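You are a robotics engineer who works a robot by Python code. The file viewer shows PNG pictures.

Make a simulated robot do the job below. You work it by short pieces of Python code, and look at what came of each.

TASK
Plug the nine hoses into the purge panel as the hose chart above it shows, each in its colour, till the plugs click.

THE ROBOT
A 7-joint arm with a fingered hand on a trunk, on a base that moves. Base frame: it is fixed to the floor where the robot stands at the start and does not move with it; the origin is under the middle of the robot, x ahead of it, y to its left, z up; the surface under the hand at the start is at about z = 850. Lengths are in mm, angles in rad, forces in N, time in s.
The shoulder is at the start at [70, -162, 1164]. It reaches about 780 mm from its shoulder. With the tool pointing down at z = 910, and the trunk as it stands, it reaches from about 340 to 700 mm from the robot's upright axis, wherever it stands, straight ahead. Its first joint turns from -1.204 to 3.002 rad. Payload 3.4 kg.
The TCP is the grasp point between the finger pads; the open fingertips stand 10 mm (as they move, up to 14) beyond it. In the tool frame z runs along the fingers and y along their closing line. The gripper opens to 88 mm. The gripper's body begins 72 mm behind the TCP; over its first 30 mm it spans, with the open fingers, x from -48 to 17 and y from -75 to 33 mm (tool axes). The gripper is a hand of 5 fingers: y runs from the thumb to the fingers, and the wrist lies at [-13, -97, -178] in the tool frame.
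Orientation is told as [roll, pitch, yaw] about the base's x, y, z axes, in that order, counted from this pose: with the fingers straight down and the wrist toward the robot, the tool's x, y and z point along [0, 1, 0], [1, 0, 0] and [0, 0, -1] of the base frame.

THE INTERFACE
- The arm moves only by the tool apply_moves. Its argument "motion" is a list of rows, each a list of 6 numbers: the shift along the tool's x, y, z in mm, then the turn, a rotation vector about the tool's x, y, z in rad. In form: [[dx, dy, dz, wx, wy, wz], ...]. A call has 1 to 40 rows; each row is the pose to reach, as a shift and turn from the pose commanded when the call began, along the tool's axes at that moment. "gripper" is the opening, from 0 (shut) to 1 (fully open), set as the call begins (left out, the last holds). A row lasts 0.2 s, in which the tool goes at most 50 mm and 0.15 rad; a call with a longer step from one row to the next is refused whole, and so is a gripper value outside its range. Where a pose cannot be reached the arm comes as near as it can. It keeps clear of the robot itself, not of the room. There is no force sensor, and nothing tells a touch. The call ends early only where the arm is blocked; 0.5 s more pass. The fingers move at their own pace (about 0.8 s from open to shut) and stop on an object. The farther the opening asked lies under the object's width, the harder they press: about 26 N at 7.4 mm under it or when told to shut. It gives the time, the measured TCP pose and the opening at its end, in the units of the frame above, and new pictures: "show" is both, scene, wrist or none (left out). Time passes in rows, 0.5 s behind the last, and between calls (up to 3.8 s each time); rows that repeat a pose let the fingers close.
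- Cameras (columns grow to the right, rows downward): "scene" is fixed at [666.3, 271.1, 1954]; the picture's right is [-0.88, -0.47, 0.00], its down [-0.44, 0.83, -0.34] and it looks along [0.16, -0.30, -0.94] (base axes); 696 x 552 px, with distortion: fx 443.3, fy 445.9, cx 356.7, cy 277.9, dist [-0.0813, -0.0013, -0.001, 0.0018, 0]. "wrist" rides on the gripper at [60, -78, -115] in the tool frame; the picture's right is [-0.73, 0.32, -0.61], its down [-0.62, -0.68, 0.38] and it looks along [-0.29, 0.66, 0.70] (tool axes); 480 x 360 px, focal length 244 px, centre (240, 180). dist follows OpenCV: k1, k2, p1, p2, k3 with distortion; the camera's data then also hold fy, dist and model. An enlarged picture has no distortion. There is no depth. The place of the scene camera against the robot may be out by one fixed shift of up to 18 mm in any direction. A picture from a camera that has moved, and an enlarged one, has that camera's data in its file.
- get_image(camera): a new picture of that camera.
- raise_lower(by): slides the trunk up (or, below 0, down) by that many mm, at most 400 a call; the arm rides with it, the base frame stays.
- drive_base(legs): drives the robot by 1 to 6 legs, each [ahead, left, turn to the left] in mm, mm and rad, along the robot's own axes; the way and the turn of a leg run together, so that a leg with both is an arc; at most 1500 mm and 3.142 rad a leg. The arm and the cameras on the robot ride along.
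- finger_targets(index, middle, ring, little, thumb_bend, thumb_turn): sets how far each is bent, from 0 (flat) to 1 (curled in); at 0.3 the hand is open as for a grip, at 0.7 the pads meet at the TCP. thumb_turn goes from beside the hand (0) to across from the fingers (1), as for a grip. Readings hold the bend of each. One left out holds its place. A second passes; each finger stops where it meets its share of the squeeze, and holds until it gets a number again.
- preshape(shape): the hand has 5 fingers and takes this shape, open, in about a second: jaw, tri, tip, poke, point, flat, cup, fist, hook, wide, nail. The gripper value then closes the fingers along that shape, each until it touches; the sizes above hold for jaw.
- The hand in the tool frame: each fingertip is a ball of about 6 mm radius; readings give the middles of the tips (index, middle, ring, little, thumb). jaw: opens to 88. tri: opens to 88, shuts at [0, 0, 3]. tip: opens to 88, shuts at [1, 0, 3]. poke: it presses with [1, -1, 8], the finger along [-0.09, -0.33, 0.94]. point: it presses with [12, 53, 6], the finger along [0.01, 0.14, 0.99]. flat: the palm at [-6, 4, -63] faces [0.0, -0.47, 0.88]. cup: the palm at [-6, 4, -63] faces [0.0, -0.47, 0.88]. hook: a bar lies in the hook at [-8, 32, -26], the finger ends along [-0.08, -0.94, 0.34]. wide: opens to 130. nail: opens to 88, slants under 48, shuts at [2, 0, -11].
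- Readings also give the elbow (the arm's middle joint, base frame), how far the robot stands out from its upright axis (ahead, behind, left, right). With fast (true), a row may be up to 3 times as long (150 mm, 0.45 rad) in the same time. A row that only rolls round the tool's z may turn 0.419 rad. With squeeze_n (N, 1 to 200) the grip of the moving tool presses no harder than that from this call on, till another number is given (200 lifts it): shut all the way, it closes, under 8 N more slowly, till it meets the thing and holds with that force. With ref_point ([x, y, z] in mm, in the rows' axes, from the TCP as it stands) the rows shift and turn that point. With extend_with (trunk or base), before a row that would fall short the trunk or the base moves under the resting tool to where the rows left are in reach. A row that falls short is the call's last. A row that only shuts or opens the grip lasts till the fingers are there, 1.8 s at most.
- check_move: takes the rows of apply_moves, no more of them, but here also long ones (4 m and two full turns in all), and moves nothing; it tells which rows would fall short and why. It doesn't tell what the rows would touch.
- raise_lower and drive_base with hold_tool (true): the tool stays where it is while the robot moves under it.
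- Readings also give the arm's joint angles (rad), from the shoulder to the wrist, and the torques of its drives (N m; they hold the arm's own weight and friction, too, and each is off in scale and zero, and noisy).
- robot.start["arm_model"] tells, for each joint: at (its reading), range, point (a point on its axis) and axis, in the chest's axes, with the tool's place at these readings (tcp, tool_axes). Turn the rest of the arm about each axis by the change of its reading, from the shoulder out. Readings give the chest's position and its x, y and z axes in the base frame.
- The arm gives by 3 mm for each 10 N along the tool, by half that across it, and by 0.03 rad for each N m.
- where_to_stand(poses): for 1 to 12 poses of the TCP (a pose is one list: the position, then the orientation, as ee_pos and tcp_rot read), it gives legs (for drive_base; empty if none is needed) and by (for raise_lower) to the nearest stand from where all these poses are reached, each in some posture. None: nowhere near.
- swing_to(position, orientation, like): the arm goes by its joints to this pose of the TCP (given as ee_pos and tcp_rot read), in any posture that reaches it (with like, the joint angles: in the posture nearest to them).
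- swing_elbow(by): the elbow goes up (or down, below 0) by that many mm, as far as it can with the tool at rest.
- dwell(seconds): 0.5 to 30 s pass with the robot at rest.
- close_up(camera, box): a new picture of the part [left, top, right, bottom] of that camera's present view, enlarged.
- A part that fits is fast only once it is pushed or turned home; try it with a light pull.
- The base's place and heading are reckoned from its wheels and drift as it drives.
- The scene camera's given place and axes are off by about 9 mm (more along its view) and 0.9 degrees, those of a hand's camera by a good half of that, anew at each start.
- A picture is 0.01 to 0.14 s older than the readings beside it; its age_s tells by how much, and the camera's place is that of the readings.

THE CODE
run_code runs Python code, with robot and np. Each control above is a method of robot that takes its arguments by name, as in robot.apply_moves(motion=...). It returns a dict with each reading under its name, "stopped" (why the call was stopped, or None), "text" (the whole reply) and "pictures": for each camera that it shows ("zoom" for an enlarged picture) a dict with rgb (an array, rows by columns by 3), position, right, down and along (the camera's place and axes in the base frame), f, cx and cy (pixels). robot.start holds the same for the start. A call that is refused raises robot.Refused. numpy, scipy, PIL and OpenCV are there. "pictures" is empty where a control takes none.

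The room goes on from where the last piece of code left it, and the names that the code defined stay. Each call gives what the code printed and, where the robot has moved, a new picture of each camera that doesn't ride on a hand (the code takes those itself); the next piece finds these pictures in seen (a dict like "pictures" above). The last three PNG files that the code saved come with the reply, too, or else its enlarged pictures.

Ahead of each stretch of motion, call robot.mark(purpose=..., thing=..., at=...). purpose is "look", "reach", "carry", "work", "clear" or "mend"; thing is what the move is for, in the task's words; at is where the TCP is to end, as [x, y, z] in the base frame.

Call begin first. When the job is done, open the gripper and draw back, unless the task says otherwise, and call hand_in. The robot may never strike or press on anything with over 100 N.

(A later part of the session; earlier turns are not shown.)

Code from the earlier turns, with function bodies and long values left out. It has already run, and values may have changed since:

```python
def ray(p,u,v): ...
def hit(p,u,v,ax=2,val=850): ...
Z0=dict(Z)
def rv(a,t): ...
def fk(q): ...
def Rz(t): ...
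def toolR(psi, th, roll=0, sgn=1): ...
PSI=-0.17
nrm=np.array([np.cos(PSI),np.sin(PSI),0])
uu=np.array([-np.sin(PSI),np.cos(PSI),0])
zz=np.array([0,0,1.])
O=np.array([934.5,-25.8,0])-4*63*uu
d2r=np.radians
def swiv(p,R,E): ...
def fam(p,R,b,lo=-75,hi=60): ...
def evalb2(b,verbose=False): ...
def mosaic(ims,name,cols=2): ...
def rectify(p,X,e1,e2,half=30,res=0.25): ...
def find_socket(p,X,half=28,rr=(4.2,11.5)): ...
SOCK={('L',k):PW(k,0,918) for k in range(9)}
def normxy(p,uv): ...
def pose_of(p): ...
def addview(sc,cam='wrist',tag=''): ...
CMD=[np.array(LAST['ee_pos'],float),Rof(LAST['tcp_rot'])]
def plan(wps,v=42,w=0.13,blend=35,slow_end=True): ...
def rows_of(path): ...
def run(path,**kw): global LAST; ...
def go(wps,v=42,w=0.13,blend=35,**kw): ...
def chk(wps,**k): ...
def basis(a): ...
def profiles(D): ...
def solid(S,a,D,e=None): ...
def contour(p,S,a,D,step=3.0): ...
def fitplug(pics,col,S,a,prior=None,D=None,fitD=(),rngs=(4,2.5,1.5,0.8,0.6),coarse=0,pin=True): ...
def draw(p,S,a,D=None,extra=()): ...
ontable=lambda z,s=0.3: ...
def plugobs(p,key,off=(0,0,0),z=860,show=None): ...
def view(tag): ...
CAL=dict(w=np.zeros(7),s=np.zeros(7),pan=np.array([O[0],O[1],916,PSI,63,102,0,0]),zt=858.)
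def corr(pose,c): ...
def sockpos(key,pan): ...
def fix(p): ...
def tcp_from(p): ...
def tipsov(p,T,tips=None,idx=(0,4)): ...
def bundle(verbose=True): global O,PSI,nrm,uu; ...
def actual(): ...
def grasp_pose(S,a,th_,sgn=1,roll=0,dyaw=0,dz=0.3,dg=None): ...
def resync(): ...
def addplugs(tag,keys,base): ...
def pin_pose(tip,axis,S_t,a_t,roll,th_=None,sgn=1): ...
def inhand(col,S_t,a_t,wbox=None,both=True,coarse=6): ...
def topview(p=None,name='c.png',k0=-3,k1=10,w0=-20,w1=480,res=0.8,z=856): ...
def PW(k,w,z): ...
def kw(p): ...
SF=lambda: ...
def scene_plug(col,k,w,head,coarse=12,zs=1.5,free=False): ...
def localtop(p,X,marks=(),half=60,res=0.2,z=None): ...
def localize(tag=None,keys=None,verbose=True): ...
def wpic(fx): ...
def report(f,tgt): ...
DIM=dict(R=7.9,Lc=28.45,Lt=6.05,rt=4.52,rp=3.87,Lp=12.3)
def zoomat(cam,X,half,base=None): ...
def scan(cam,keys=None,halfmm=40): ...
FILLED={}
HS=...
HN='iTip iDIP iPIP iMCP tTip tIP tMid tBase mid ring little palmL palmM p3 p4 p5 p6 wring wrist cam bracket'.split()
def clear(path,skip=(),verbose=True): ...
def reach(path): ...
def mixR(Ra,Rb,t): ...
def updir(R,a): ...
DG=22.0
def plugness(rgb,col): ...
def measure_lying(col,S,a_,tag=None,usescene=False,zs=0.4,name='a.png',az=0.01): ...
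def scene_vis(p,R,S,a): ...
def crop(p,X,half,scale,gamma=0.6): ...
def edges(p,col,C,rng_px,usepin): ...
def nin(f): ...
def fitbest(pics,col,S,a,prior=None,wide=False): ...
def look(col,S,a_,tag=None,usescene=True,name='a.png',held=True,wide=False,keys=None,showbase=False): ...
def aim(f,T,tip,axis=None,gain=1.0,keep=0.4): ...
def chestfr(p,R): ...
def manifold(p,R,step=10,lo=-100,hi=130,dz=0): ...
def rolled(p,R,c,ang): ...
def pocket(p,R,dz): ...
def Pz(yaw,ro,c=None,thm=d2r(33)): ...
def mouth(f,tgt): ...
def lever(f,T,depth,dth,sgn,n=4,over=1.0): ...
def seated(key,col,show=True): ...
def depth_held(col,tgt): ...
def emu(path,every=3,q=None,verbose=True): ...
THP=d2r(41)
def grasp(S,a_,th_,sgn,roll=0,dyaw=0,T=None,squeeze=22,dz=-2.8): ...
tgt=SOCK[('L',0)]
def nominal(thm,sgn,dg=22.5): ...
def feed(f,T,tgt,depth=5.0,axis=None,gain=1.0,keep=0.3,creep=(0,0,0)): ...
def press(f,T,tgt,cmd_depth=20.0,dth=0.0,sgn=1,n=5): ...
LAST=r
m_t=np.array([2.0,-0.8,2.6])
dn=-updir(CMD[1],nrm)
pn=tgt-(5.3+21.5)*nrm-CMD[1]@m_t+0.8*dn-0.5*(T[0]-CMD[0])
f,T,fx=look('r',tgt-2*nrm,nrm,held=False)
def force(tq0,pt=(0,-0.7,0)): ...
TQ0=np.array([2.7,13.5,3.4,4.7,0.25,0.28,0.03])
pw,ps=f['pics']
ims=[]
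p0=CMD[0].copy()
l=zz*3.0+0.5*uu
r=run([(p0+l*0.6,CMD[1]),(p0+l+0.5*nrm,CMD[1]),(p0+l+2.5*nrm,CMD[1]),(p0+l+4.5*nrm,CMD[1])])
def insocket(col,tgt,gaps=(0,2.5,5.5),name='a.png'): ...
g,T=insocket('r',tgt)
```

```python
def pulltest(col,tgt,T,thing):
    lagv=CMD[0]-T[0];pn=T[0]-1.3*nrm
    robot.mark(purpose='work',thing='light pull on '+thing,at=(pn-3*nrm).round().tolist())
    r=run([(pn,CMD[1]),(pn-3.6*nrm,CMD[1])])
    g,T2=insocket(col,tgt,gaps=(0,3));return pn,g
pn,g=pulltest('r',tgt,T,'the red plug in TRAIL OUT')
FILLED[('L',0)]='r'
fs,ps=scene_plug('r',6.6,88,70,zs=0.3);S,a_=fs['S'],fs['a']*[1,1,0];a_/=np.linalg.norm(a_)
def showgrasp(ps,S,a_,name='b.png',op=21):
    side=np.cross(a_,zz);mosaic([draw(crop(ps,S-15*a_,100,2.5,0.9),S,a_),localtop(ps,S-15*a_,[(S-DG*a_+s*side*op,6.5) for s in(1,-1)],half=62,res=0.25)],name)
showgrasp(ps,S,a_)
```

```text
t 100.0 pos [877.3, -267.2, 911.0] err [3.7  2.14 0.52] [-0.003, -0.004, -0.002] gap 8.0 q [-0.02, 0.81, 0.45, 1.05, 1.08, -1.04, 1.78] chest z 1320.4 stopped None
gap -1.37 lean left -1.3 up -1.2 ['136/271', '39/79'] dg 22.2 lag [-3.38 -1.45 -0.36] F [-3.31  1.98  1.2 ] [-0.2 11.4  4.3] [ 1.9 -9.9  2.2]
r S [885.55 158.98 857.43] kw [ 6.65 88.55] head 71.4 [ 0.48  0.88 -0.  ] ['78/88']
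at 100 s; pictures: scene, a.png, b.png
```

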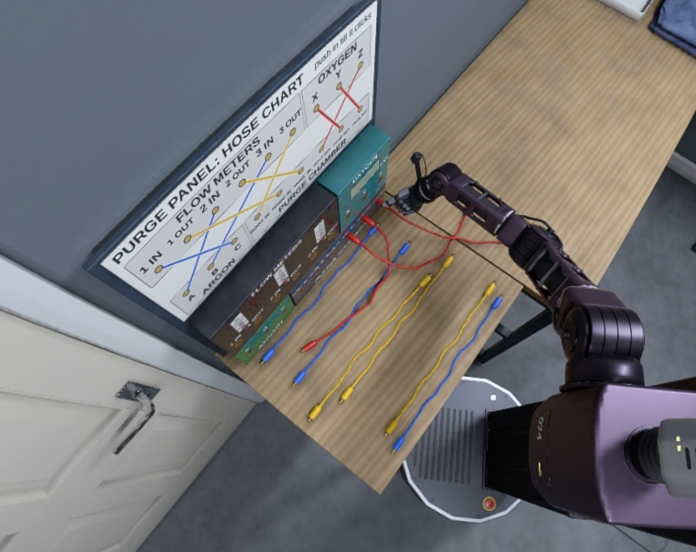

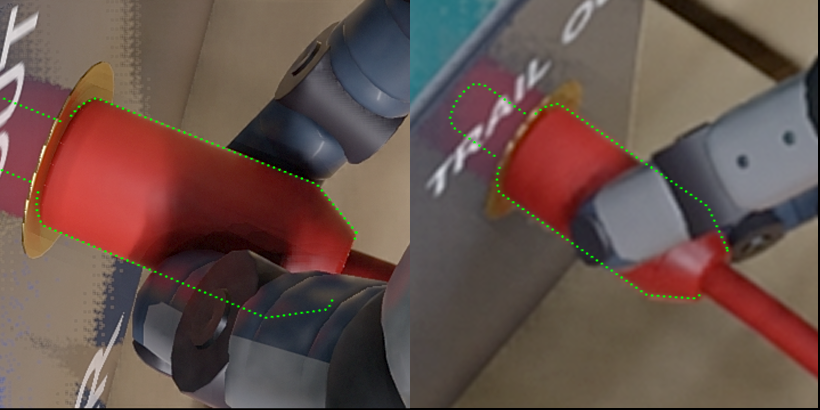

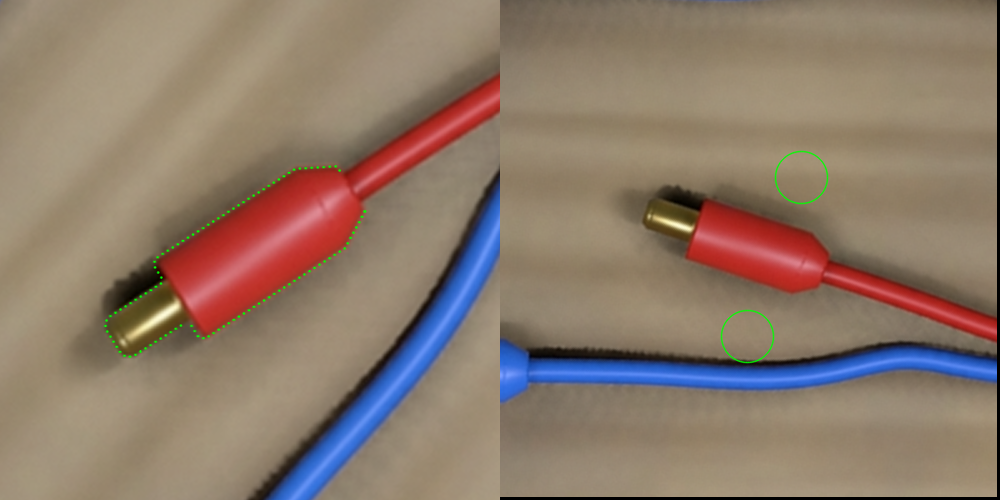

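```python
def release(pn,thing,opening=0.28,back=10,lift=26):
    R0_=CMD[1].copy();ud=updir(R0_,nrm)
    robot.mark(purpose='clear',thing=thing,at=(pn+lift*ud-back*nrm).round().tolist())
    return run([(pn,R0_),(pn+2*ud,R0_),(pn+0.5*lift*ud-0.3*back*nrm,R0_),(pn+lift*ud-back*nrm,R0_)],gripper=opening)
def dry(wps,start=None,extra=(),every=4,**k):
    path=plan(wps,**k);clear(path);ok=reach(path+list(extra));emu(path,every);return path,ok
DG=21.0
release(pn,'red plug in TRAIL OUT',0.27)
gp,gR=grasp_pose(S,a_,THP,1,dz=-2.8)
wps=[(CMD[0]+[0,0,55]-45*nrm+15*uu,mixR(CMD[1],gR,0.1)),(PW(3.5,110,975),mixR(CMD[1],gR,0.6)),(gp+[0,0,50],gR),(gp+[0,0,12],gR)]
path,ok=dry(wps,blend=28,extra=[(gp,gR)])
robot.mark(purpose='reach',thing='free plug of the inner red hose',at=gp.round().tolist())
if ok:
    r=run(path+[(gp+[0,0,5],gR),(gp,gR)])
    fx,T=localize('w16');v=T[1].T@(S-DG*a_-T[0]);print('plug in tool',v)
    mosaic([tipsov(fx(robot.close_up(camera='wrist',box=[175,175,295,265])['pictures']['zoom']),T),crop(fix(zoomat('scene',S,58,SF())),S-15*a_,90,2,0.8)],'a.png')
```

```text
t 101.8 pos [861.9, -289.3, 924.9] err [-1.6   0.72  0.75] [-0.001, -0.003, -0.004] gap 25.2 q [-0.08, 0.84, 0.51, 1.04, 1.13, -1.07, 1.73] chest z 1319.9 stopped None
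15 rows {'panel': (36.3, 0, 'iTip'), 'table': (17.7, 14, 'little'), 'plugs': (14.6, 0, 'iTip', ('L', 0))}
every row is in reach
  row 4 [-0.4   0.75  0.6   1.7   0.94 -1.09  1.88] err 0.0 swivel -34
  row 8 [-0.25  0.66  0.21  1.99  0.46 -1.07  1.9 ] err 0.0 swivel -39
  row 12 [ 0.07  0.48 -0.24  1.76  0.03 -0.92  1.7 ] err 0.0 swivel -52
  row 15 [ 0.17  0.37 -0.35  1.47 -0.14 -0.71  1.66] err 0.0 swivel -57
t 105.6 pos [873.3, 138.5, 859.5] err [-1.87  0.32  2.3 ] [-0.001, 0.002, 0.001] gap 25.2 q [0.17, 0.36, -0.36, 1.44, -0.16, -0.68, 1.68] chest z 1319.7 stopped None
sockets 5 d [ 0.4  -0.09 -0.39 -0.1   0.96  0.33] rms 0.01 T-CMD [-0.52 -0.6   1.71] [-0.002, 0.001, 0.002]
plug in tool [ 1.31 -0.63  3.08]
at 106 s; pictures: scene, a.png
```

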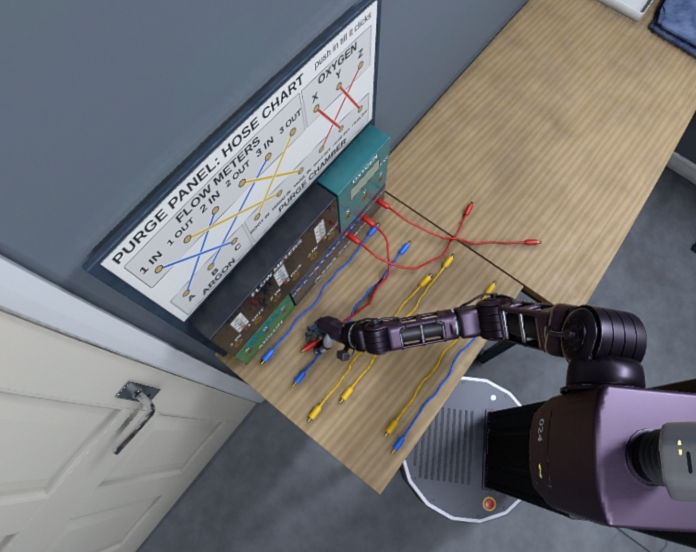

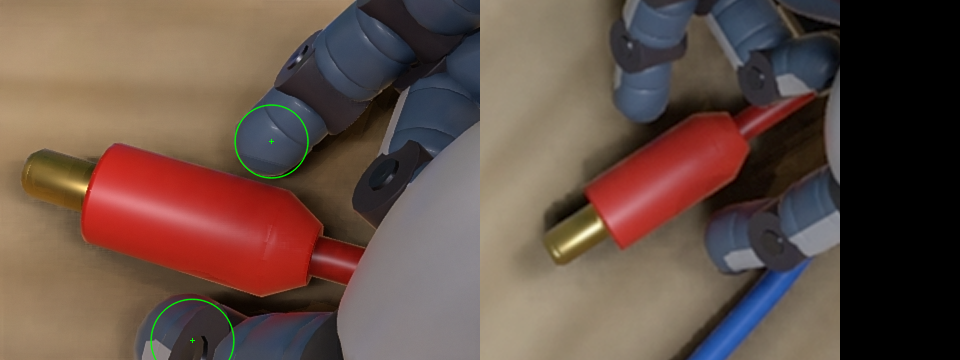

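```python
def close(sq=16):
    r=run([(CMD[0],CMD[1])]*2,gripper=0.0,squeeze_n=sq);print(r['fingertips'][0],r['fingertips'][4])
close()
f,T,fx=look('r',S,a_)
def downoff(f): return f['St']@-updir(np.eye(3),f['at'])
print('depth in tool',downoff(f))
tgt=SOCK[('U',2)];nm=nominal(d2r(34),1,21.5)
pp,RR=pin_pose(tgt-12*nrm,nrm,nm['St'],nm['at'],d2r(60),nm['theta'],1)
wps=[(CMD[0]+[0,0,38],CMD[1]),(PW(5.0,115,945),toolR(PSI+d2r(52),d2r(38),d2r(22))),(PW(3.0,95,1005),toolR(PSI+d2r(16),d2r(35),d2r(52))),(pp-16*nrm+3*uu,RR),(pp,RR)]
path,ok=dry(wps,v=44,blend=28,extra=[(pp+d*nrm,RR) for d in(15,32)]);print(scene_vis(pp,RR,tgt-24*nrm,nrm))
if ok and downoff(f)<2.8:
    robot.mark(purpose='carry',thing='red hose plug to OXYGEN X',at=(pp+24*nrm).round().tolist())
    r=run(path)
    if r['finger_gap']>1.5:
        f,T,fx=look('r',nm,None,'w17',wide=True,showbase=True);report(f,tgt);mouth(f,tgt);TQ0=np.array(LAST['joint torques'])
```

```text
t 106.5 pos [873.4, 138.2, 859.4] err [-1.77  0.02  2.2 ] [-0.002, 0.001, 0.0] gap 10.7 q [0.17, 0.36, -0.36, 1.44, -0.16, -0.68, 1.68] chest z 1319.6 stopped None
[1.0, 9.8, 4.3] [0.8, -14.2, 2.9]
sockets 5 d [-0.05  0.22 -0.32 -0.6  -0.53  0.89] rms 0.01 T-CMD [-0.96 -0.52  1.28] [-0.002, 0.002, 0.001]
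S [883.45 159.41 858.16] ['191/253', '72/87'] R 7.90 | tool a [0.75 0.   0.66] theta 41.3 dg 20.5 tips beyond axis 2.0 gap 10.7 sd [0.19 0.07 0.28 0.49 0.86]
depth in tool 0.10287360269308321
16 rows {'panel': (37.7, 15, 'tTip'), 'table': (25.7, 0, 'little'), 'plugs': (74.2, 15, 'iTip', ('L', 2))}
every row is in reach
  row 4 [ 0.11  0.48 -0.23  1.79  0.13 -1.11  1.73] err 0.0 swivel -53
  row 8 [ 0.02  0.62  0.    1.93  0.46 -1.34  2.  ] err 0.0 swivel -47
  row 12 [-0.11  0.78  0.25  1.91  0.81 -1.37  2.31] err 0.0 swivel -39
  row 16 [-0.06  0.76  0.43  1.7   0.89 -1.37  2.35] err 0.0 swivel -46
[25. 14.  5.]
t 110.5 pos [874.5, -139.9, 1017.5] err [-0.48  1.42  2.42] [0.002, -0.005, -0.0] gap 3.1 q [-0.19, 0.97, 0.3, 1.72, 1.03, -1.16, 2.51] chest z 1319.8 stopped None
sockets 7 d [-0.05  0.98  0.78 -0.64  2.08  0.71] rms 0.02 T-CMD [0.39 0.7  0.56] [0.0, -0.003, 0.004]
S [ 884.59 -152.86 1007.53] ['80/213', '6/70'] R 7.90 | tool a [0.4  0.49 0.78] theta 63.0 dg 12.4 tips beyond axis 14.7 gap 3.1 sd [0.24 0.35 0.71 0.48 0.65]
tip from socket: left -10.53 up -14.78 depth -26.52 | axis left 7.2 up -36.3 deg
axis meets face at left -6.18 up -36.75, 34.7 mm to go
at 110 s; pictures: scene, a.png
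```

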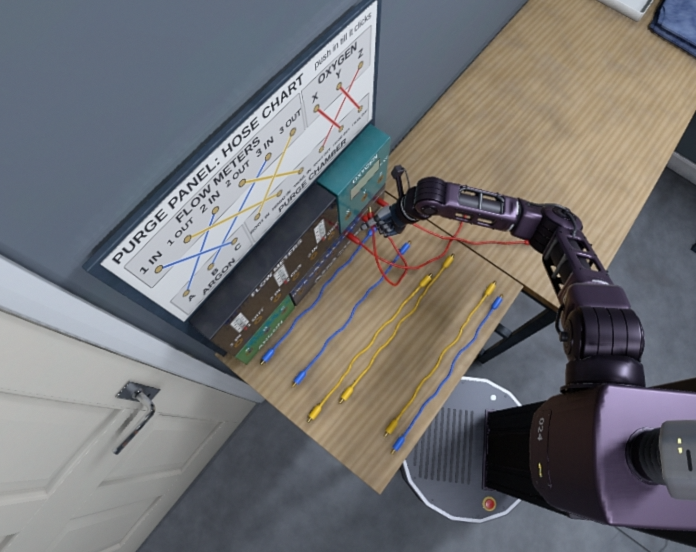

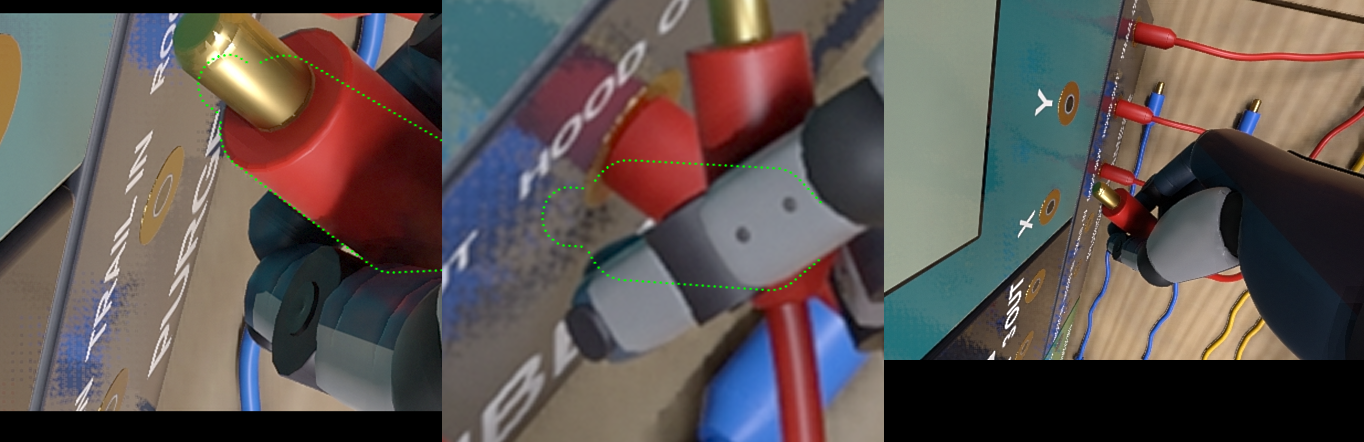

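```python
fx,T=localize();base=wpic(fx)
c0=T[0]+T[1]@np.array([0,0,-13.])
pw=fx(robot.close_up(camera='wrist',box=[185,150,315,248])['pictures']['zoom']);ps=fix(zoomat('scene',c0,58,SF()))
best_=None
for tht in(-25,-10,5):
  for ay in(-0.1,0.15):
    at=np.array([np.cos(d2r(tht)),ay,np.sin(d2r(tht))]);at/=np.linalg.norm(at);aw=T[1]@at
    g=fitplug([pw,ps],'r',c0+22*aw,aw,None,rngs=(6,5,4,3,2,1.5,1,0.7))
    if best_ is None or nin(g)>nin(best_):best_=g
g=best_;print(g['S'],g['a'],g['info'],'tool S',T[1].T@(g['S']-T[0]),'a',T[1].T@g['a'],LAST['fingertips'],LAST['bend'])
mosaic([draw(pw,g['S'],g['a']),draw(ps,g['S'],g['a'])],'a.png');topview(k0=-6,k1=7,w1=450)
```

```text
sockets 7 d [-0.04  0.97  0.78 -0.66  2.06  0.73] rms 0.02 T-CMD [0.39 0.69 0.56] [0.0, -0.003, 0.004]
[ 875.7  -169.09 1039.59] [ 0.53 -0.65  0.55] ['159/215', '38/93'] tool S [ 24.53  -6.75 -27.13] a [ 0.94 -0.2  -0.26] [[1.3, 1.1, 1.3], [-6.8, -1.9, -49.0], [-21.5, -4.7, -54.9], [-30.5, -3.6, -59.6], [-1.8, -6.0, 2.0]] [0.71, 1.0, 1.0, 1.0, 0.67, 1.0]
at 110 s; pictures: a.png, c.png
```

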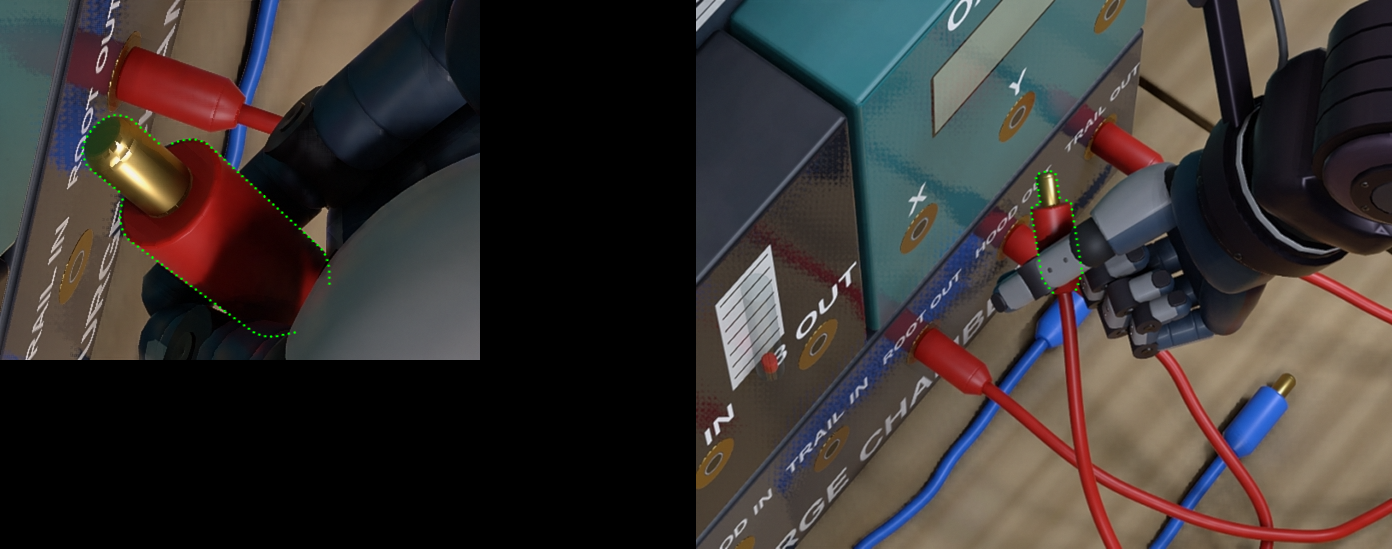

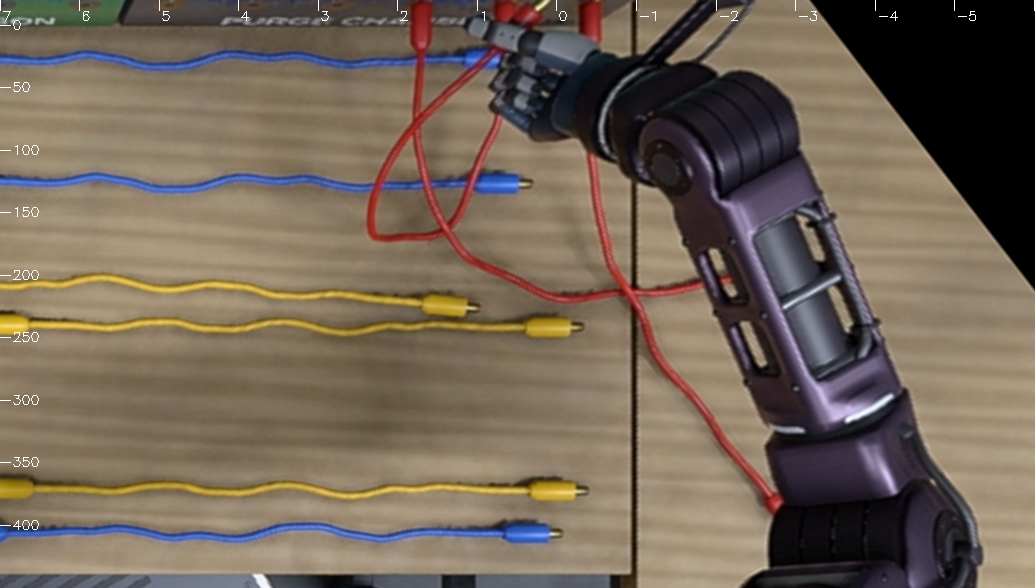

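```python
Sd=PW(6.35,82,CAL['zt']);ad=Rz(d2r(68))@nrm
gp,gR=grasp_pose(Sd,ad,d2r(25),1,dz=2)
wps=[(PW(2.9,85,995),toolR(PSI+d2r(18),d2r(32),d2r(45))),(PW(4.9,105,925),toolR(PSI+d2r(52),d2r(27),d2r(15))),(gp+[0,0,14],gR),(gp,gR)]
path,ok=dry(wps,v=40,blend=22)
if ok:
    robot.mark(purpose='mend',thing='set the slipped red plug down to grip it anew',at=gp.round().tolist())
    r=run(path)
    r=run([(CMD[0],CMD[1])]*2,gripper=0.3)
    fx,T=localize('w18');mosaic([tipsov(fx(robot.close_up(camera='wrist',box=[160,160,310,272])['pictures']['zoom']),T),fix(zoomat('scene',Sd,58,SF()))],'a.png')
# height of the boxes and depth of the chart
p=Z0['d'];pf=fix(p)
def onface(p,u,v,w=0):
    o,d=ray(p,u,v);t=((O-w*nrm-o)@nrm)/(d@nrm);X=o+t*d;return kw(X),X[2]
print(onface(pf,298,193),onface(pf,290,203));zt_=onface(pf,298,193)[1];print(kw(hit(pf,208,135,2,zt_)))
```

```text
15 rows {'panel': (43.7, 0, 'iTip'), 'table': (18.1, 14, 'iDIP'), 'plugs': (68.7, 1, 'iTip', ('L', 2))}
every row is in reach
  row 4 [-0.09  1.04  0.02  1.85  0.89 -1.22  2.41] err 0.0 swivel -21
  row 8 [ 0.19  0.92 -0.4   1.85  0.55 -1.28  2.22] err 0.0 swivel -24
  row 12 [ 0.37  0.71 -0.7   1.69  0.19 -1.24  1.97] err 0.0 swivel -30
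  row 15 [ 0.43  0.57 -0.82  1.45 -0.02 -1.06  1.9 ] err 0.0 swivel -33
t 114.0 pos [876.7, 120.2, 864.2] err [-0.84  0.7   1.68] [0.003, 0.002, -0.002] gap 0.0 q [0.46, 0.59, -0.87, 1.46, -0.0, -1.07, 1.94] chest z 1319.9 stopped None
t 115.9 pos [876.9, 120.1, 864.4] err [-0.64  0.6   1.88] [0.004, 0.003, -0.001] gap 26.1 q [0.45, 0.59, -0.86, 1.46, -0.0, -1.07, 1.94] chest z 1319.9 stopped None
sockets 6 d [-0.33 -1.09 -0.34  0.74  0.78 -0.39] rms 0.01 T-CMD [-0.42 -0.1   0.11] [0.002, 0.0, -0.003]
(array([ 2.48, -0.  ]), np.float64(1151.942573012063)) (array([2.58, 0.  ]), np.float64(1150.9650695854943))
[  2.51 -55.79]
at 116 s; pictures: scene, a.png
```

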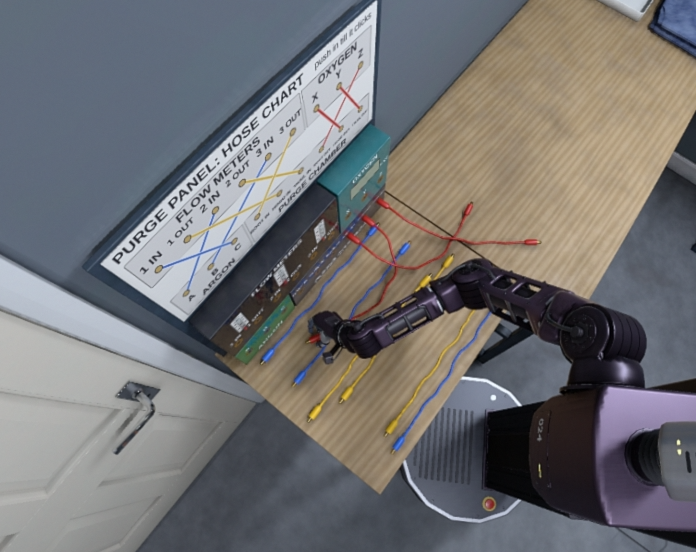

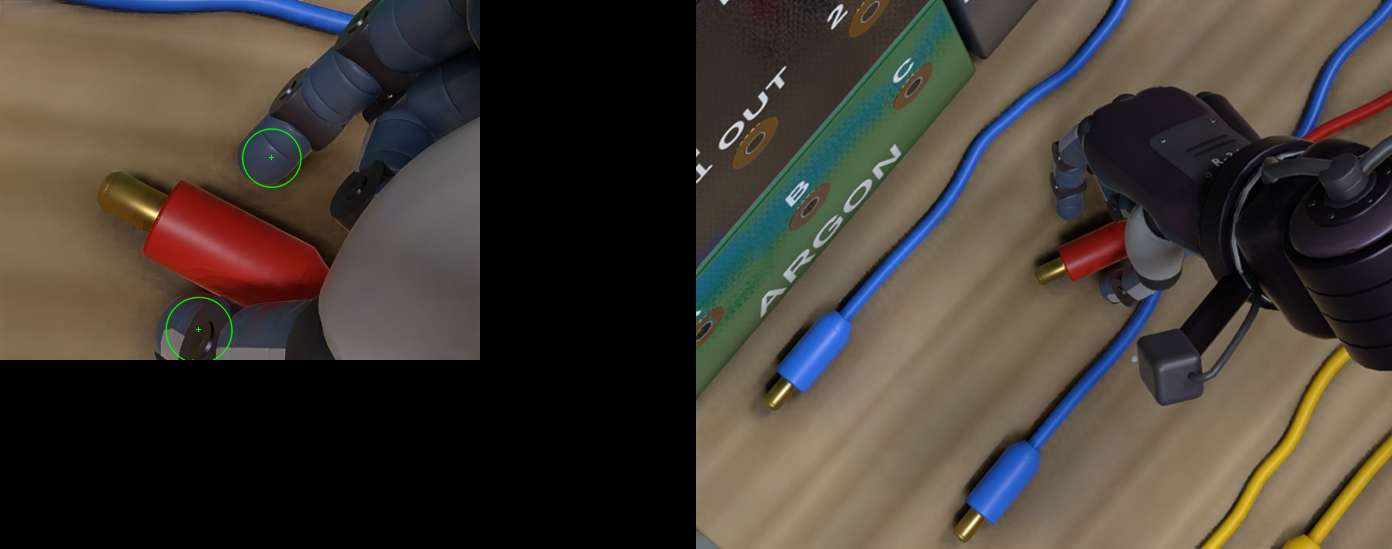

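```python
def clear(path,skip=(),verbose=True):
    w={'panel':(1e9,),'table':(1e9,),'plugs':(1e9,)}
    for i,(p,R) in enumerate(path):
        C=p+HS[:,:3]@R.T;k=(C-O)@uu;ww=-(C-O)@nrm
        du=np.maximum(np.maximum(-40-k,k-552),0)
        d1=np.linalg.norm(np.c_[du,np.maximum(ww,0),np.maximum(C[:,2]-1155,0)],axis=1)+np.minimum(ww,0)*(du==0)*(C[:,2]<1155)
        d=np.minimum(d1,ww+45)-HS[:,3];j=d.argmin()
        if d[j]<w['panel'][0]:w['panel']=(round(d[j],1),i,HN[j])
        d=C[:,2]-850-HS[:,3];d[[0,4]]+=20;j=d.argmin()
        if d[j]<w['table'][0]:w['table']=(round(d[j],1),i,HN[j])
        for key in FILLED:
            if key in skip:continue
            v=C-SOCK[key];t=np.clip(-v@nrm,0,45);d=np.linalg.norm(v+np.outer(t,nrm),axis=1)-8-HS[:,3];j=d.argmin()
            if d[j]<w['plugs'][0]:w['plugs']=(round(d[j],1),i,HN[j],key)
    if verbose:print(len(path),'rows',{k:tuple(float(x) if isinstance(x,np.floating) else x for x in v) for k,v in w.items()})
    return w
f,T,fx=measure_lying('r',PW(6.3,92,CAL['zt']),Rz(d2r(66))@nrm,usescene=True)
S=f['S'].copy();a_=f['a']*[1,1,0];a_/=np.linalg.norm(a_)
THP=d2r(42);gp,gR=grasp_pose(S,a_,THP,1,dz=-1.2);print('shift',gp-CMD[0])
def offset(f):
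    dn=-updir(np.eye(3),f['at']);return (np.array([0.9,0,3.0])-f['St'])@dn
```

```text
sockets 6 d [-0.33 -1.09 -0.35  0.73  0.8  -0.39] rms 0.01 T-CMD [-0.43 -0.1   0.11] [0.002, 0.0, -0.003]
lying S [883.82 133.69 857.65] moved [ 5.5  -3.86  0.22] a [0.583, 0.813, -0.001] ['229/302', '58/87'] [0.13 0.09 0.28 0.01 0.01 0.04]
shift [-6.64 -5.18 -3.54]
at 116 s; pictures: a.png
```

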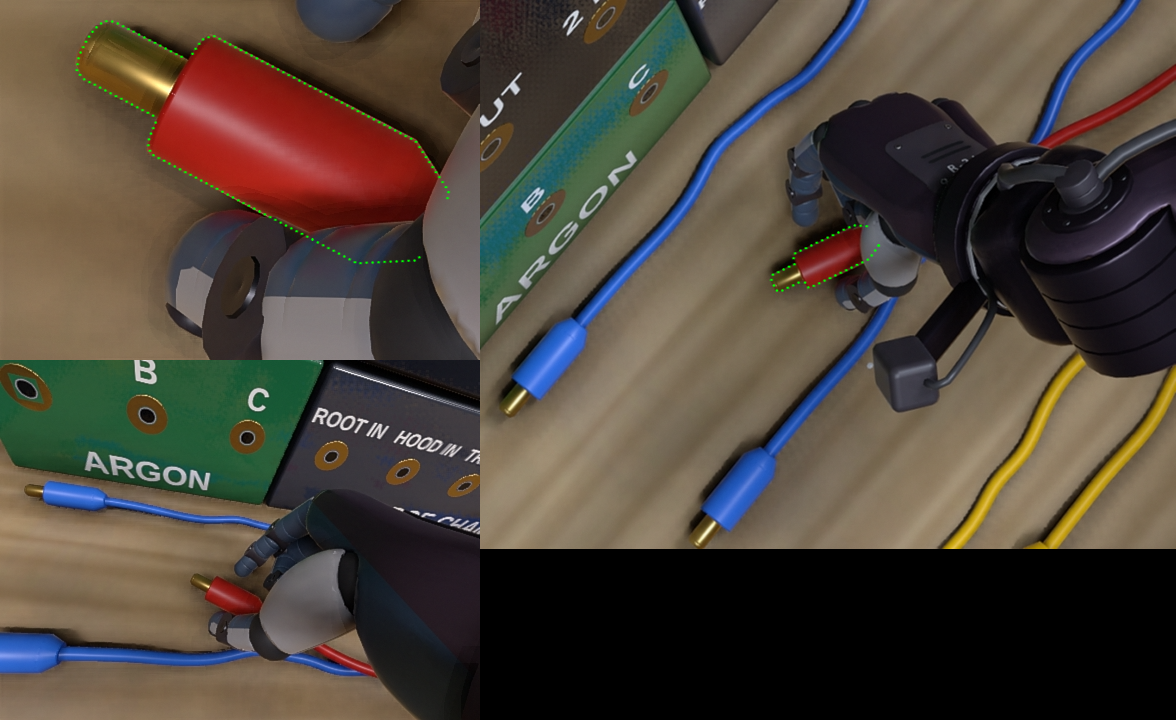

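```python
robot.mark(purpose='mend',thing='grip the red plug anew',at=gp.round().tolist())
r=go([(gp+[0,0,3],mixR(CMD[1],gR,0.85)),(gp,gR)],blend=5,gripper=0.25)
close()
f,T,fx=look('r',S,a_);print('offset %.1f'%offset(f))
nm=nominal(d2r(36),1,21.5)
for ro in(85,95,105):
    pp,RR=pin_pose(tgt-12*nrm,nrm,nm['St'],nm['at'],d2r(ro),nm['theta'],1)
    wps=[(CMD[0]+[0,0,40],CMD[1]),(PW(5.2,125,945),toolR(PSI+d2r(45),d2r(38),d2r(55))),(PW(3.2,115,1040),toolR(PSI+d2r(10),d2r(36),d2r(ro),1)),(pp-28*nrm+[0,0,18],RR),(pp,RR)]
    print(ro,scene_vis(pp,RR,tgt-24*nrm,nrm));path,ok=dry(wps,v=44,blend=26,every=8,extra=[(pp+d*nrm,RR) for d in(15,32)])
```

```text
t 117.2 pos [870.0, 114.3, 861.5] err [-0.91 -0.01  2.52] [-0.004, -0.001, 0.003] gap 23.2 q [0.27, 0.59, -0.74, 1.48, -0.28, -0.83, 2.26] chest z 1319.9 stopped None
t 119.8 pos [870.0, 114.6, 861.4] err [-0.91  0.29  2.42] [-0.004, -0.001, 0.003] gap 8.3 q [0.27, 0.59, -0.74, 1.48, -0.28, -0.82, 2.26] chest z 1320.0 stopped None
[0.4, 11.0, 4.3] [0.9, -11.8, 3.4]
sockets 6 d [-1.02 -0.69  0.64 -0.11  0.16  1.41] rms 0.02 T-CMD [-0.55 -0.69 -0.04] [-0.004, 0.001, 0.004]
S [882.95 131.8  857.33] ['184/247', '72/87'] R 7.88 | tool a [0.72 0.02 0.7 ] theta 44.2 dg 19.0 tips beyond axis 1.6 gap 8.3 sd [0.19 0.07 0.28 0.47 0.83]
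offset 0.9
85 [26. 15.  6.]
19 rows {'panel': (37.7, 18, 'tTip'), 'table': (27.8, 0, 'little'), 'plugs': (68.1, 18, 'iDIP', ('L', 2))}
every row is in reach
  row 8 [ 0.27  0.89 -0.55  1.73  0.84 -0.96  2.2 ] err 0.0 swivel -22
  row 16 [-0.63  1.18  0.33  1.82  1.7  -0.59  2.37] err 0.0 swivel -0
  row 19 [-0.39  1.14  0.2   1.51  1.82 -0.65  2.19] err 0.0 swivel -5
95 [27. 16.  9.]
20 rows {'panel': (37.7, 19, 'tTip'), 'table': (27.7, 0, 'little'), 'plugs': (63.4, 19, 'iMCP', ('L', 1))}
every row is in reach
  row 8 [ 0.28  0.89 -0.55  1.73  0.84 -0.96  2.2 ] err 0.0 swivel -22
  row 16 [-0.49  1.1   0.22  1.78  1.89 -0.63  2.15] err 0.0 swivel -6
  row 20 [-0.32  1.02  0.23  1.41  2.   -0.75  1.99] err 0.0 swivel -13
105 [28. 18. 11.]
21 rows {'panel': (37.7, 20, 'tTip'), 'table': (27.8, 0, 'little'), 'plugs': (55.3, 20, 'iMCP', ('L', 1))}
every row is in reach
  row 8 [ 0.27  0.89 -0.55  1.73  0.84 -0.96  2.2 ] err 0.0 swivel -22
  row 16 [-0.36  1.02  0.13  1.69  1.98 -0.72  1.97] err 0.0 swivel -11
  row 21 [-0.25  0.93  0.26  1.29  2.15 -0.86  1.84] err 0.0 swivel -20
at 120 s; pictures: scene, a.png
```

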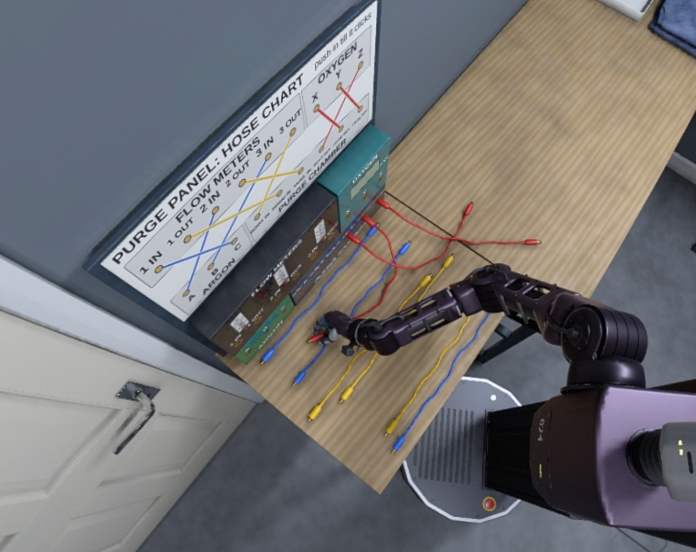

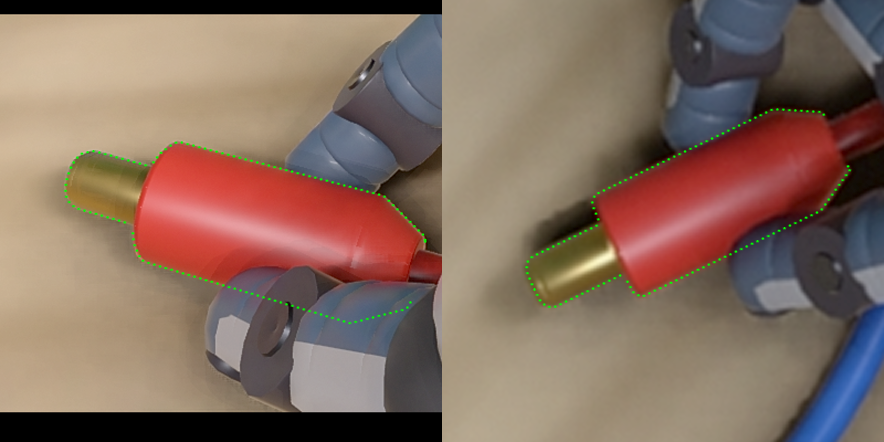

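```python
robot.mark(purpose='carry',thing='red hose plug to OXYGEN X',at=(pp+24*nrm).round().tolist())
wps=[(CMD[0]+[0,0,40],CMD[1]),(PW(5.2,125,945),toolR(PSI+d2r(45),d2r(38),d2r(60))),(PW(3.2,115,1035),toolR(PSI+d2r(6),d2r(36),d2r(103),1))]
r=go(wps,v=46,w=0.14,blend=24)
f,T,fx=look('r',nominal(d2r(38),1,19.5),None,'w19',wide=True,showbase=True);print('offset %.1f'%offset(f),f['a']);topview(k0=-3,k1=8,w1=330)
```

```text
t 124.6 pos [820.8, -51.6, 1032.8] err [-0.99  1.28 -2.2 ] [-0.002, -0.002, -0.003] gap 4.6 q [-0.5, 0.99, 0.24, 1.76, 2.03, -0.59, 2.07] chest z 1320.2 stopped None
sockets 12 d [-0.81  0.71  0.3  -0.46  2.99  0.67] rms 0.02 T-CMD [ 0.58  0.63 -2.33] [-0.003, -0.002, -0.0]
S [ 843.86  -49.86 1035.8 ] ['185/254', '75/96'] R 7.91 | tool a [ 0.74 -0.12  0.66] theta 41.7 dg 19.6 tips beyond axis 0.5 gap 4.6 sd [0.09 0.11 0.05 0.42 0.2 ]
offset -0.7 [0.99 0.   0.14]
at 125 s; pictures: scene, a.png, c.png
```

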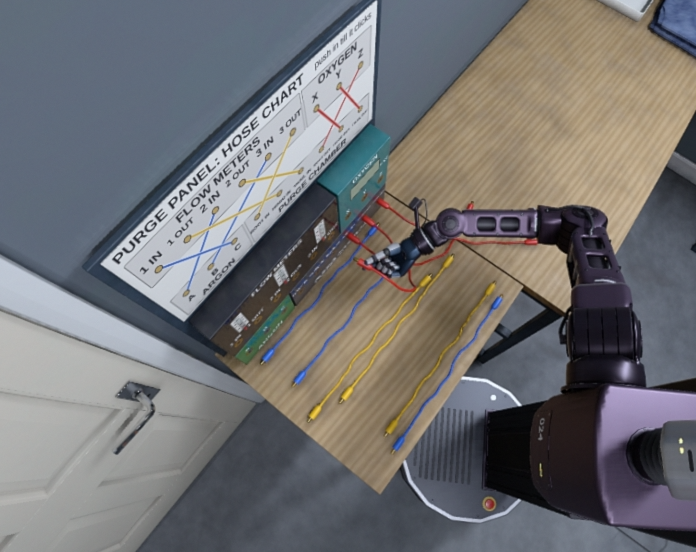

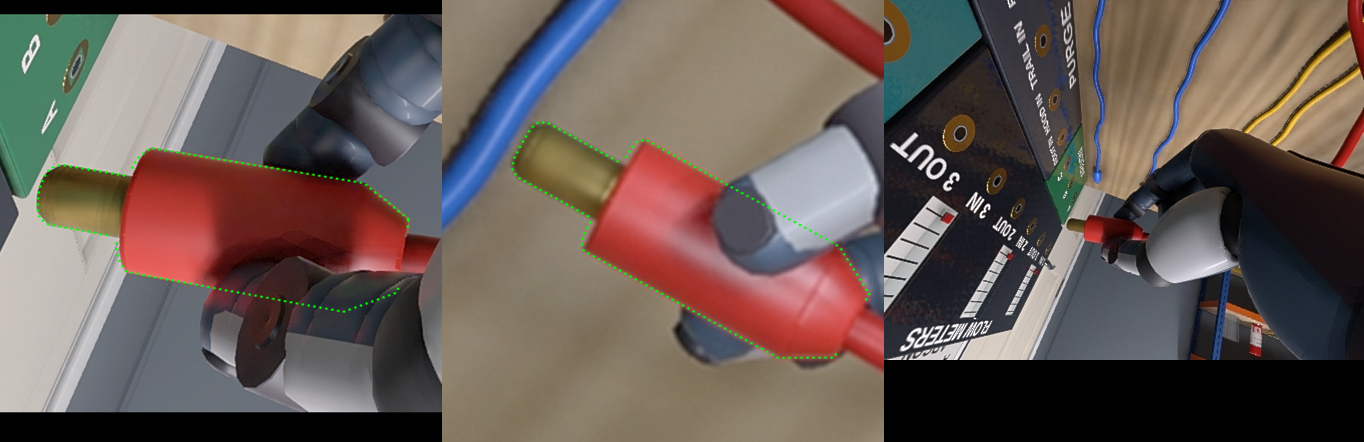

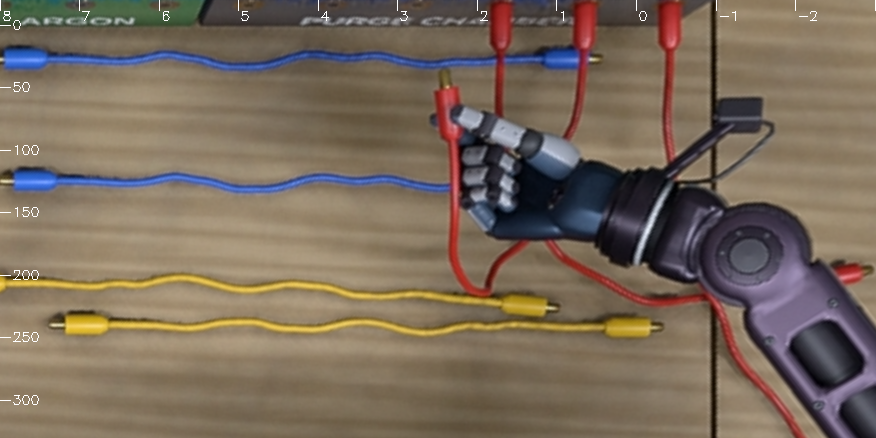

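```python
bundle(False);tgt=SOCK[('U',2)]
pp,RR=pin_pose(tgt-10*nrm,nrm,f['St'],f['at'],d2r(100),f['theta'],1)
path,ok=dry([(pp-22*nrm+[0,0,6],mixR(CMD[1],RR,0.9)),(pp,RR)],v=36,blend=16,every=8,extra=[(pp+d*nrm,RR) for d in(15,32)])
if ok:
    r=run(path);f,T,fx=look('r',f,None,'w20');report(f,tgt);mouth(f,tgt);print('offset %.1f'%offset(f));TQ0=np.array(LAST['joint torques'])
```

```text
5 rows {'panel': (31.8, 4, 'tTip'), 'table': (123.5, 4, 'iMCP'), 'plugs': (65.1, 4, 'iPIP', ('L', 2))}
every row is in reach
  row 5 [-0.34  1.08  0.17  1.42  2.09 -0.71  2.14] err 0.0 swivel -8
t 126.0 pos [880.3, -142.0, 1013.4] err [ 1.97  0.02 -0.53] [0.0, 0.001, -0.0] gap 5.2 q [-0.34, 1.1, 0.16, 1.42, 2.11, -0.69, 2.14] chest z 1320.2 stopped None
sockets 8 d [-0.81 -0.8   0.66 -0.67 -0.52 -0.25] rms 0.02 T-CMD [ 1.87 -0.01 -1.79] [0.001, -0.0, 0.0]
S [ 902.15 -143.35 1011.77] ['176/253', '75/88'] R 7.93 | tool a [ 0.75 -0.11  0.65] theta 40.9 dg 19.7 tips beyond axis 0.2 gap 5.2 sd [0.11 0.12 0.06 0.43 0.23]
tip from socket: left 0.27 up -2.19 depth -8.04 | axis left -0.7 up -0.6 deg
axis meets face at left 0.17 up -2.27, 8.0 mm to go
offset -1.0
at 126 s; pictures: scene, a.png
```

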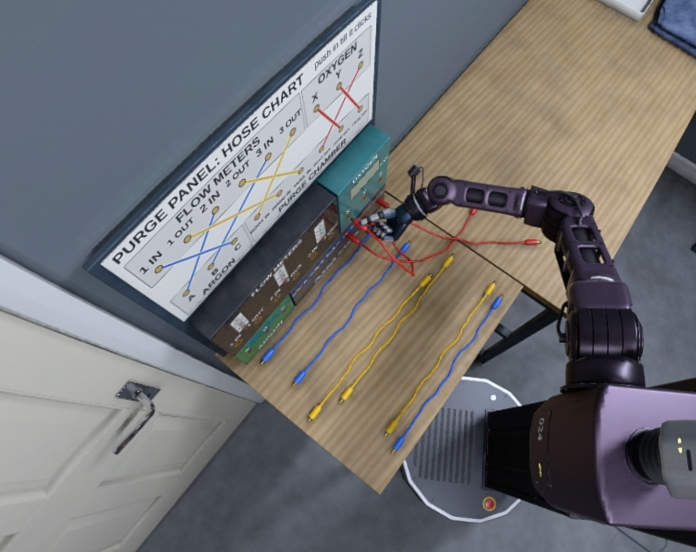

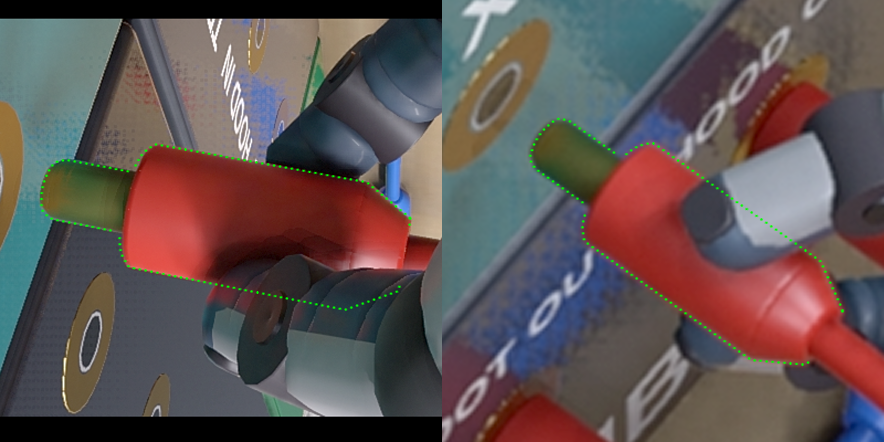

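```python
robot.mark(purpose='work',thing='red hose plug into OXYGEN X',at=(tgt-22*nrm).round().tolist())
r=run(feed(f,T,tgt,6,keep=0.7)[1:])
g,T=insocket('r',tgt,gaps=(6,8,10,12.5))
```

```text
t 127.3 pos [891.9, -142.7, 1014.8] err [-0.73  2.43 -0.44] [-0.002, -0.0, 0.003] gap 4.3 q [-0.23, 1.09, 0.1, 1.35, 2.1, -0.74, 2.11] chest z 1321.3 stopped None
gap 8.85 lean left -1.6 up 1.9 ['136/271', '52/88'] dg 19.4 lag [ 0.42 -0.86  2.  ] F [ 2.84 -1.    1.5 ] [ 0.6 11.   3.7] [-1.7 -9.8  2.6]
at 127 s; pictures: scene, a.png
```

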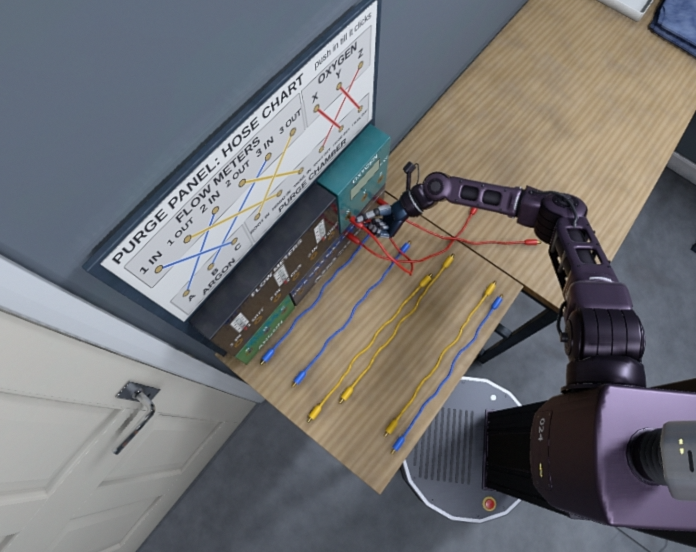

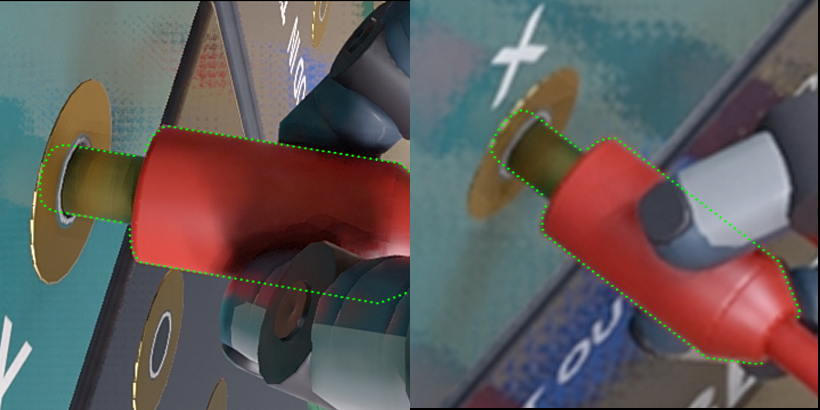

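```python
def press2(g,T,bias=2.0,over=7.0,n=5,dth=0,sgn=1,biasv=None):
    lean=(g['a']-nrm*(g['a']@nrm))*(g['dg']+g['gap']+2)
    b=-CMD[1][:,1]*bias if biasv is None else np.array(biasv,float);b=b-nrm*(b@nrm)
    tot=g['gap']+0.5+over-max((CMD[0]-T[0])@nrm,0)
    c_t=g['St']-g['dg']*g['at'];c0=CMD[0]+CMD[1]@c_t;out=[]
    for s in np.arange(1,n+1)/n:
        Rn=CMD[1]@rv(np.array([0,1.,0]),sgn*dth*min(1,2*s));out.append((c0+lean*min(1,s*n)+b*min(1,s*1.6)+tot*s*nrm-Rn@c_t,Rn))
    return out
r=run(press2(g,T));g,T=insocket('r',tgt)
```

```text
t 128.9 pos [905.0, -147.7, 1016.2] err [-3.12  1.33 -2.02] [-0.001, 0.005, 0.005] gap 4.4 q [-0.13, 1.08, 0.05, 1.27, 2.09, -0.79, 2.1] chest z 1319.9 stopped None
gap -0.04 lean left -0.9 up 1.0 ['127/270', '50/89'] dg 16.8 lag [ 4.12 -0.4   2.97] F [12.38 -0.71  2.9 ] [ 0.8 11.4  4.2] [-3.8 -7.8  2.4]
at 129 s; pictures: scene, a.png
```

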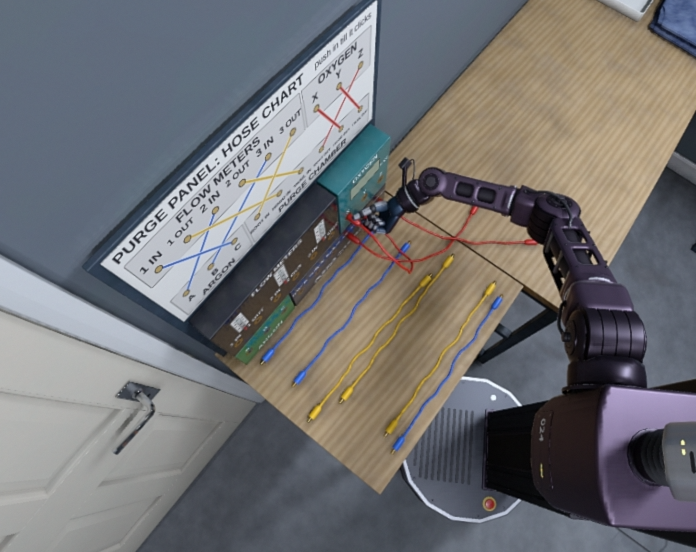

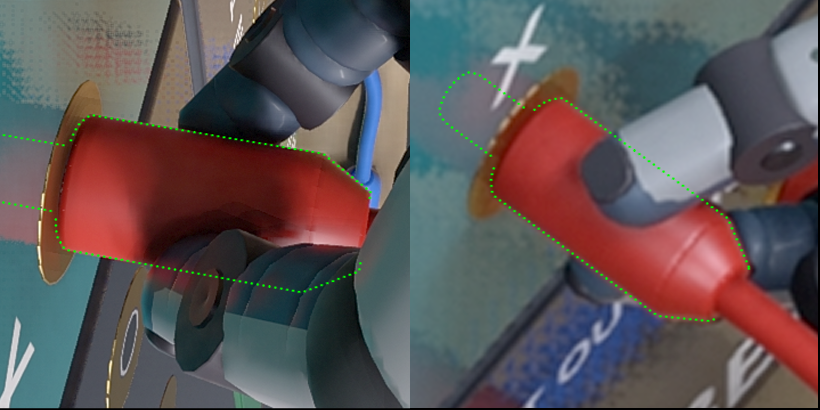

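```python
p0=CMD[0].copy();r=run([(p0+3*nrm,CMD[1])]);g,T=insocket('r',tgt,gaps=(0,),name='b.png')
def pulltest(col,tgt,T,thing,pull=4.5):
    pn=T[0]-2.0*nrm
    robot.mark(purpose='work',thing='light pull on '+thing,at=(pn-pull*nrm).round().tolist())
    r=run([(pn,CMD[1]),(pn-pull*nrm,CMD[1])])
    g,T2=insocket(col,tgt,gaps=(0,3));return pn,g
pn,g=pulltest('r',tgt,T,'the red plug in OXYGEN X')
```

```text
t 129.6 pos [905.4, -147.3, 1017.2] err [-5.67  2.24 -1.02] [-0.001, 0.004, 0.004] gap 4.6 q [-0.11, 1.08, 0.04, 1.25, 2.09, -0.8, 2.09] chest z 1320.2 stopped None
gap -1.12 lean left -0.3 up 0.7 ['115/269', '51/89'] dg 16.9 lag [ 6.06 -0.39  2.7 ] F [14.8  -1.07  1.3 ] [ 0.8 11.4  4.2] [-3.8 -7.8  2.4]
t 130.4 pos [901.6, -147.4, 1015.4] err [ 2.83 -0.41 -0.12] [-0.001, -0.002, -0.002] gap 4.0 q [-0.18, 1.08, 0.08, 1.31, 2.1, -0.76, 2.1] chest z 1320.0 stopped None
gap -0.85 lean left -0.0 up 0.3 ['122/269', '50/89'] dg 19.2 lag [-3.12 -0.93  1.54] F [-2.9   0.27 -0.6 ] [ 0.8 11.8  3.5] [ -1.9 -10.5   2.8]
at 130 s; pictures: scene, b.png, a.png
```

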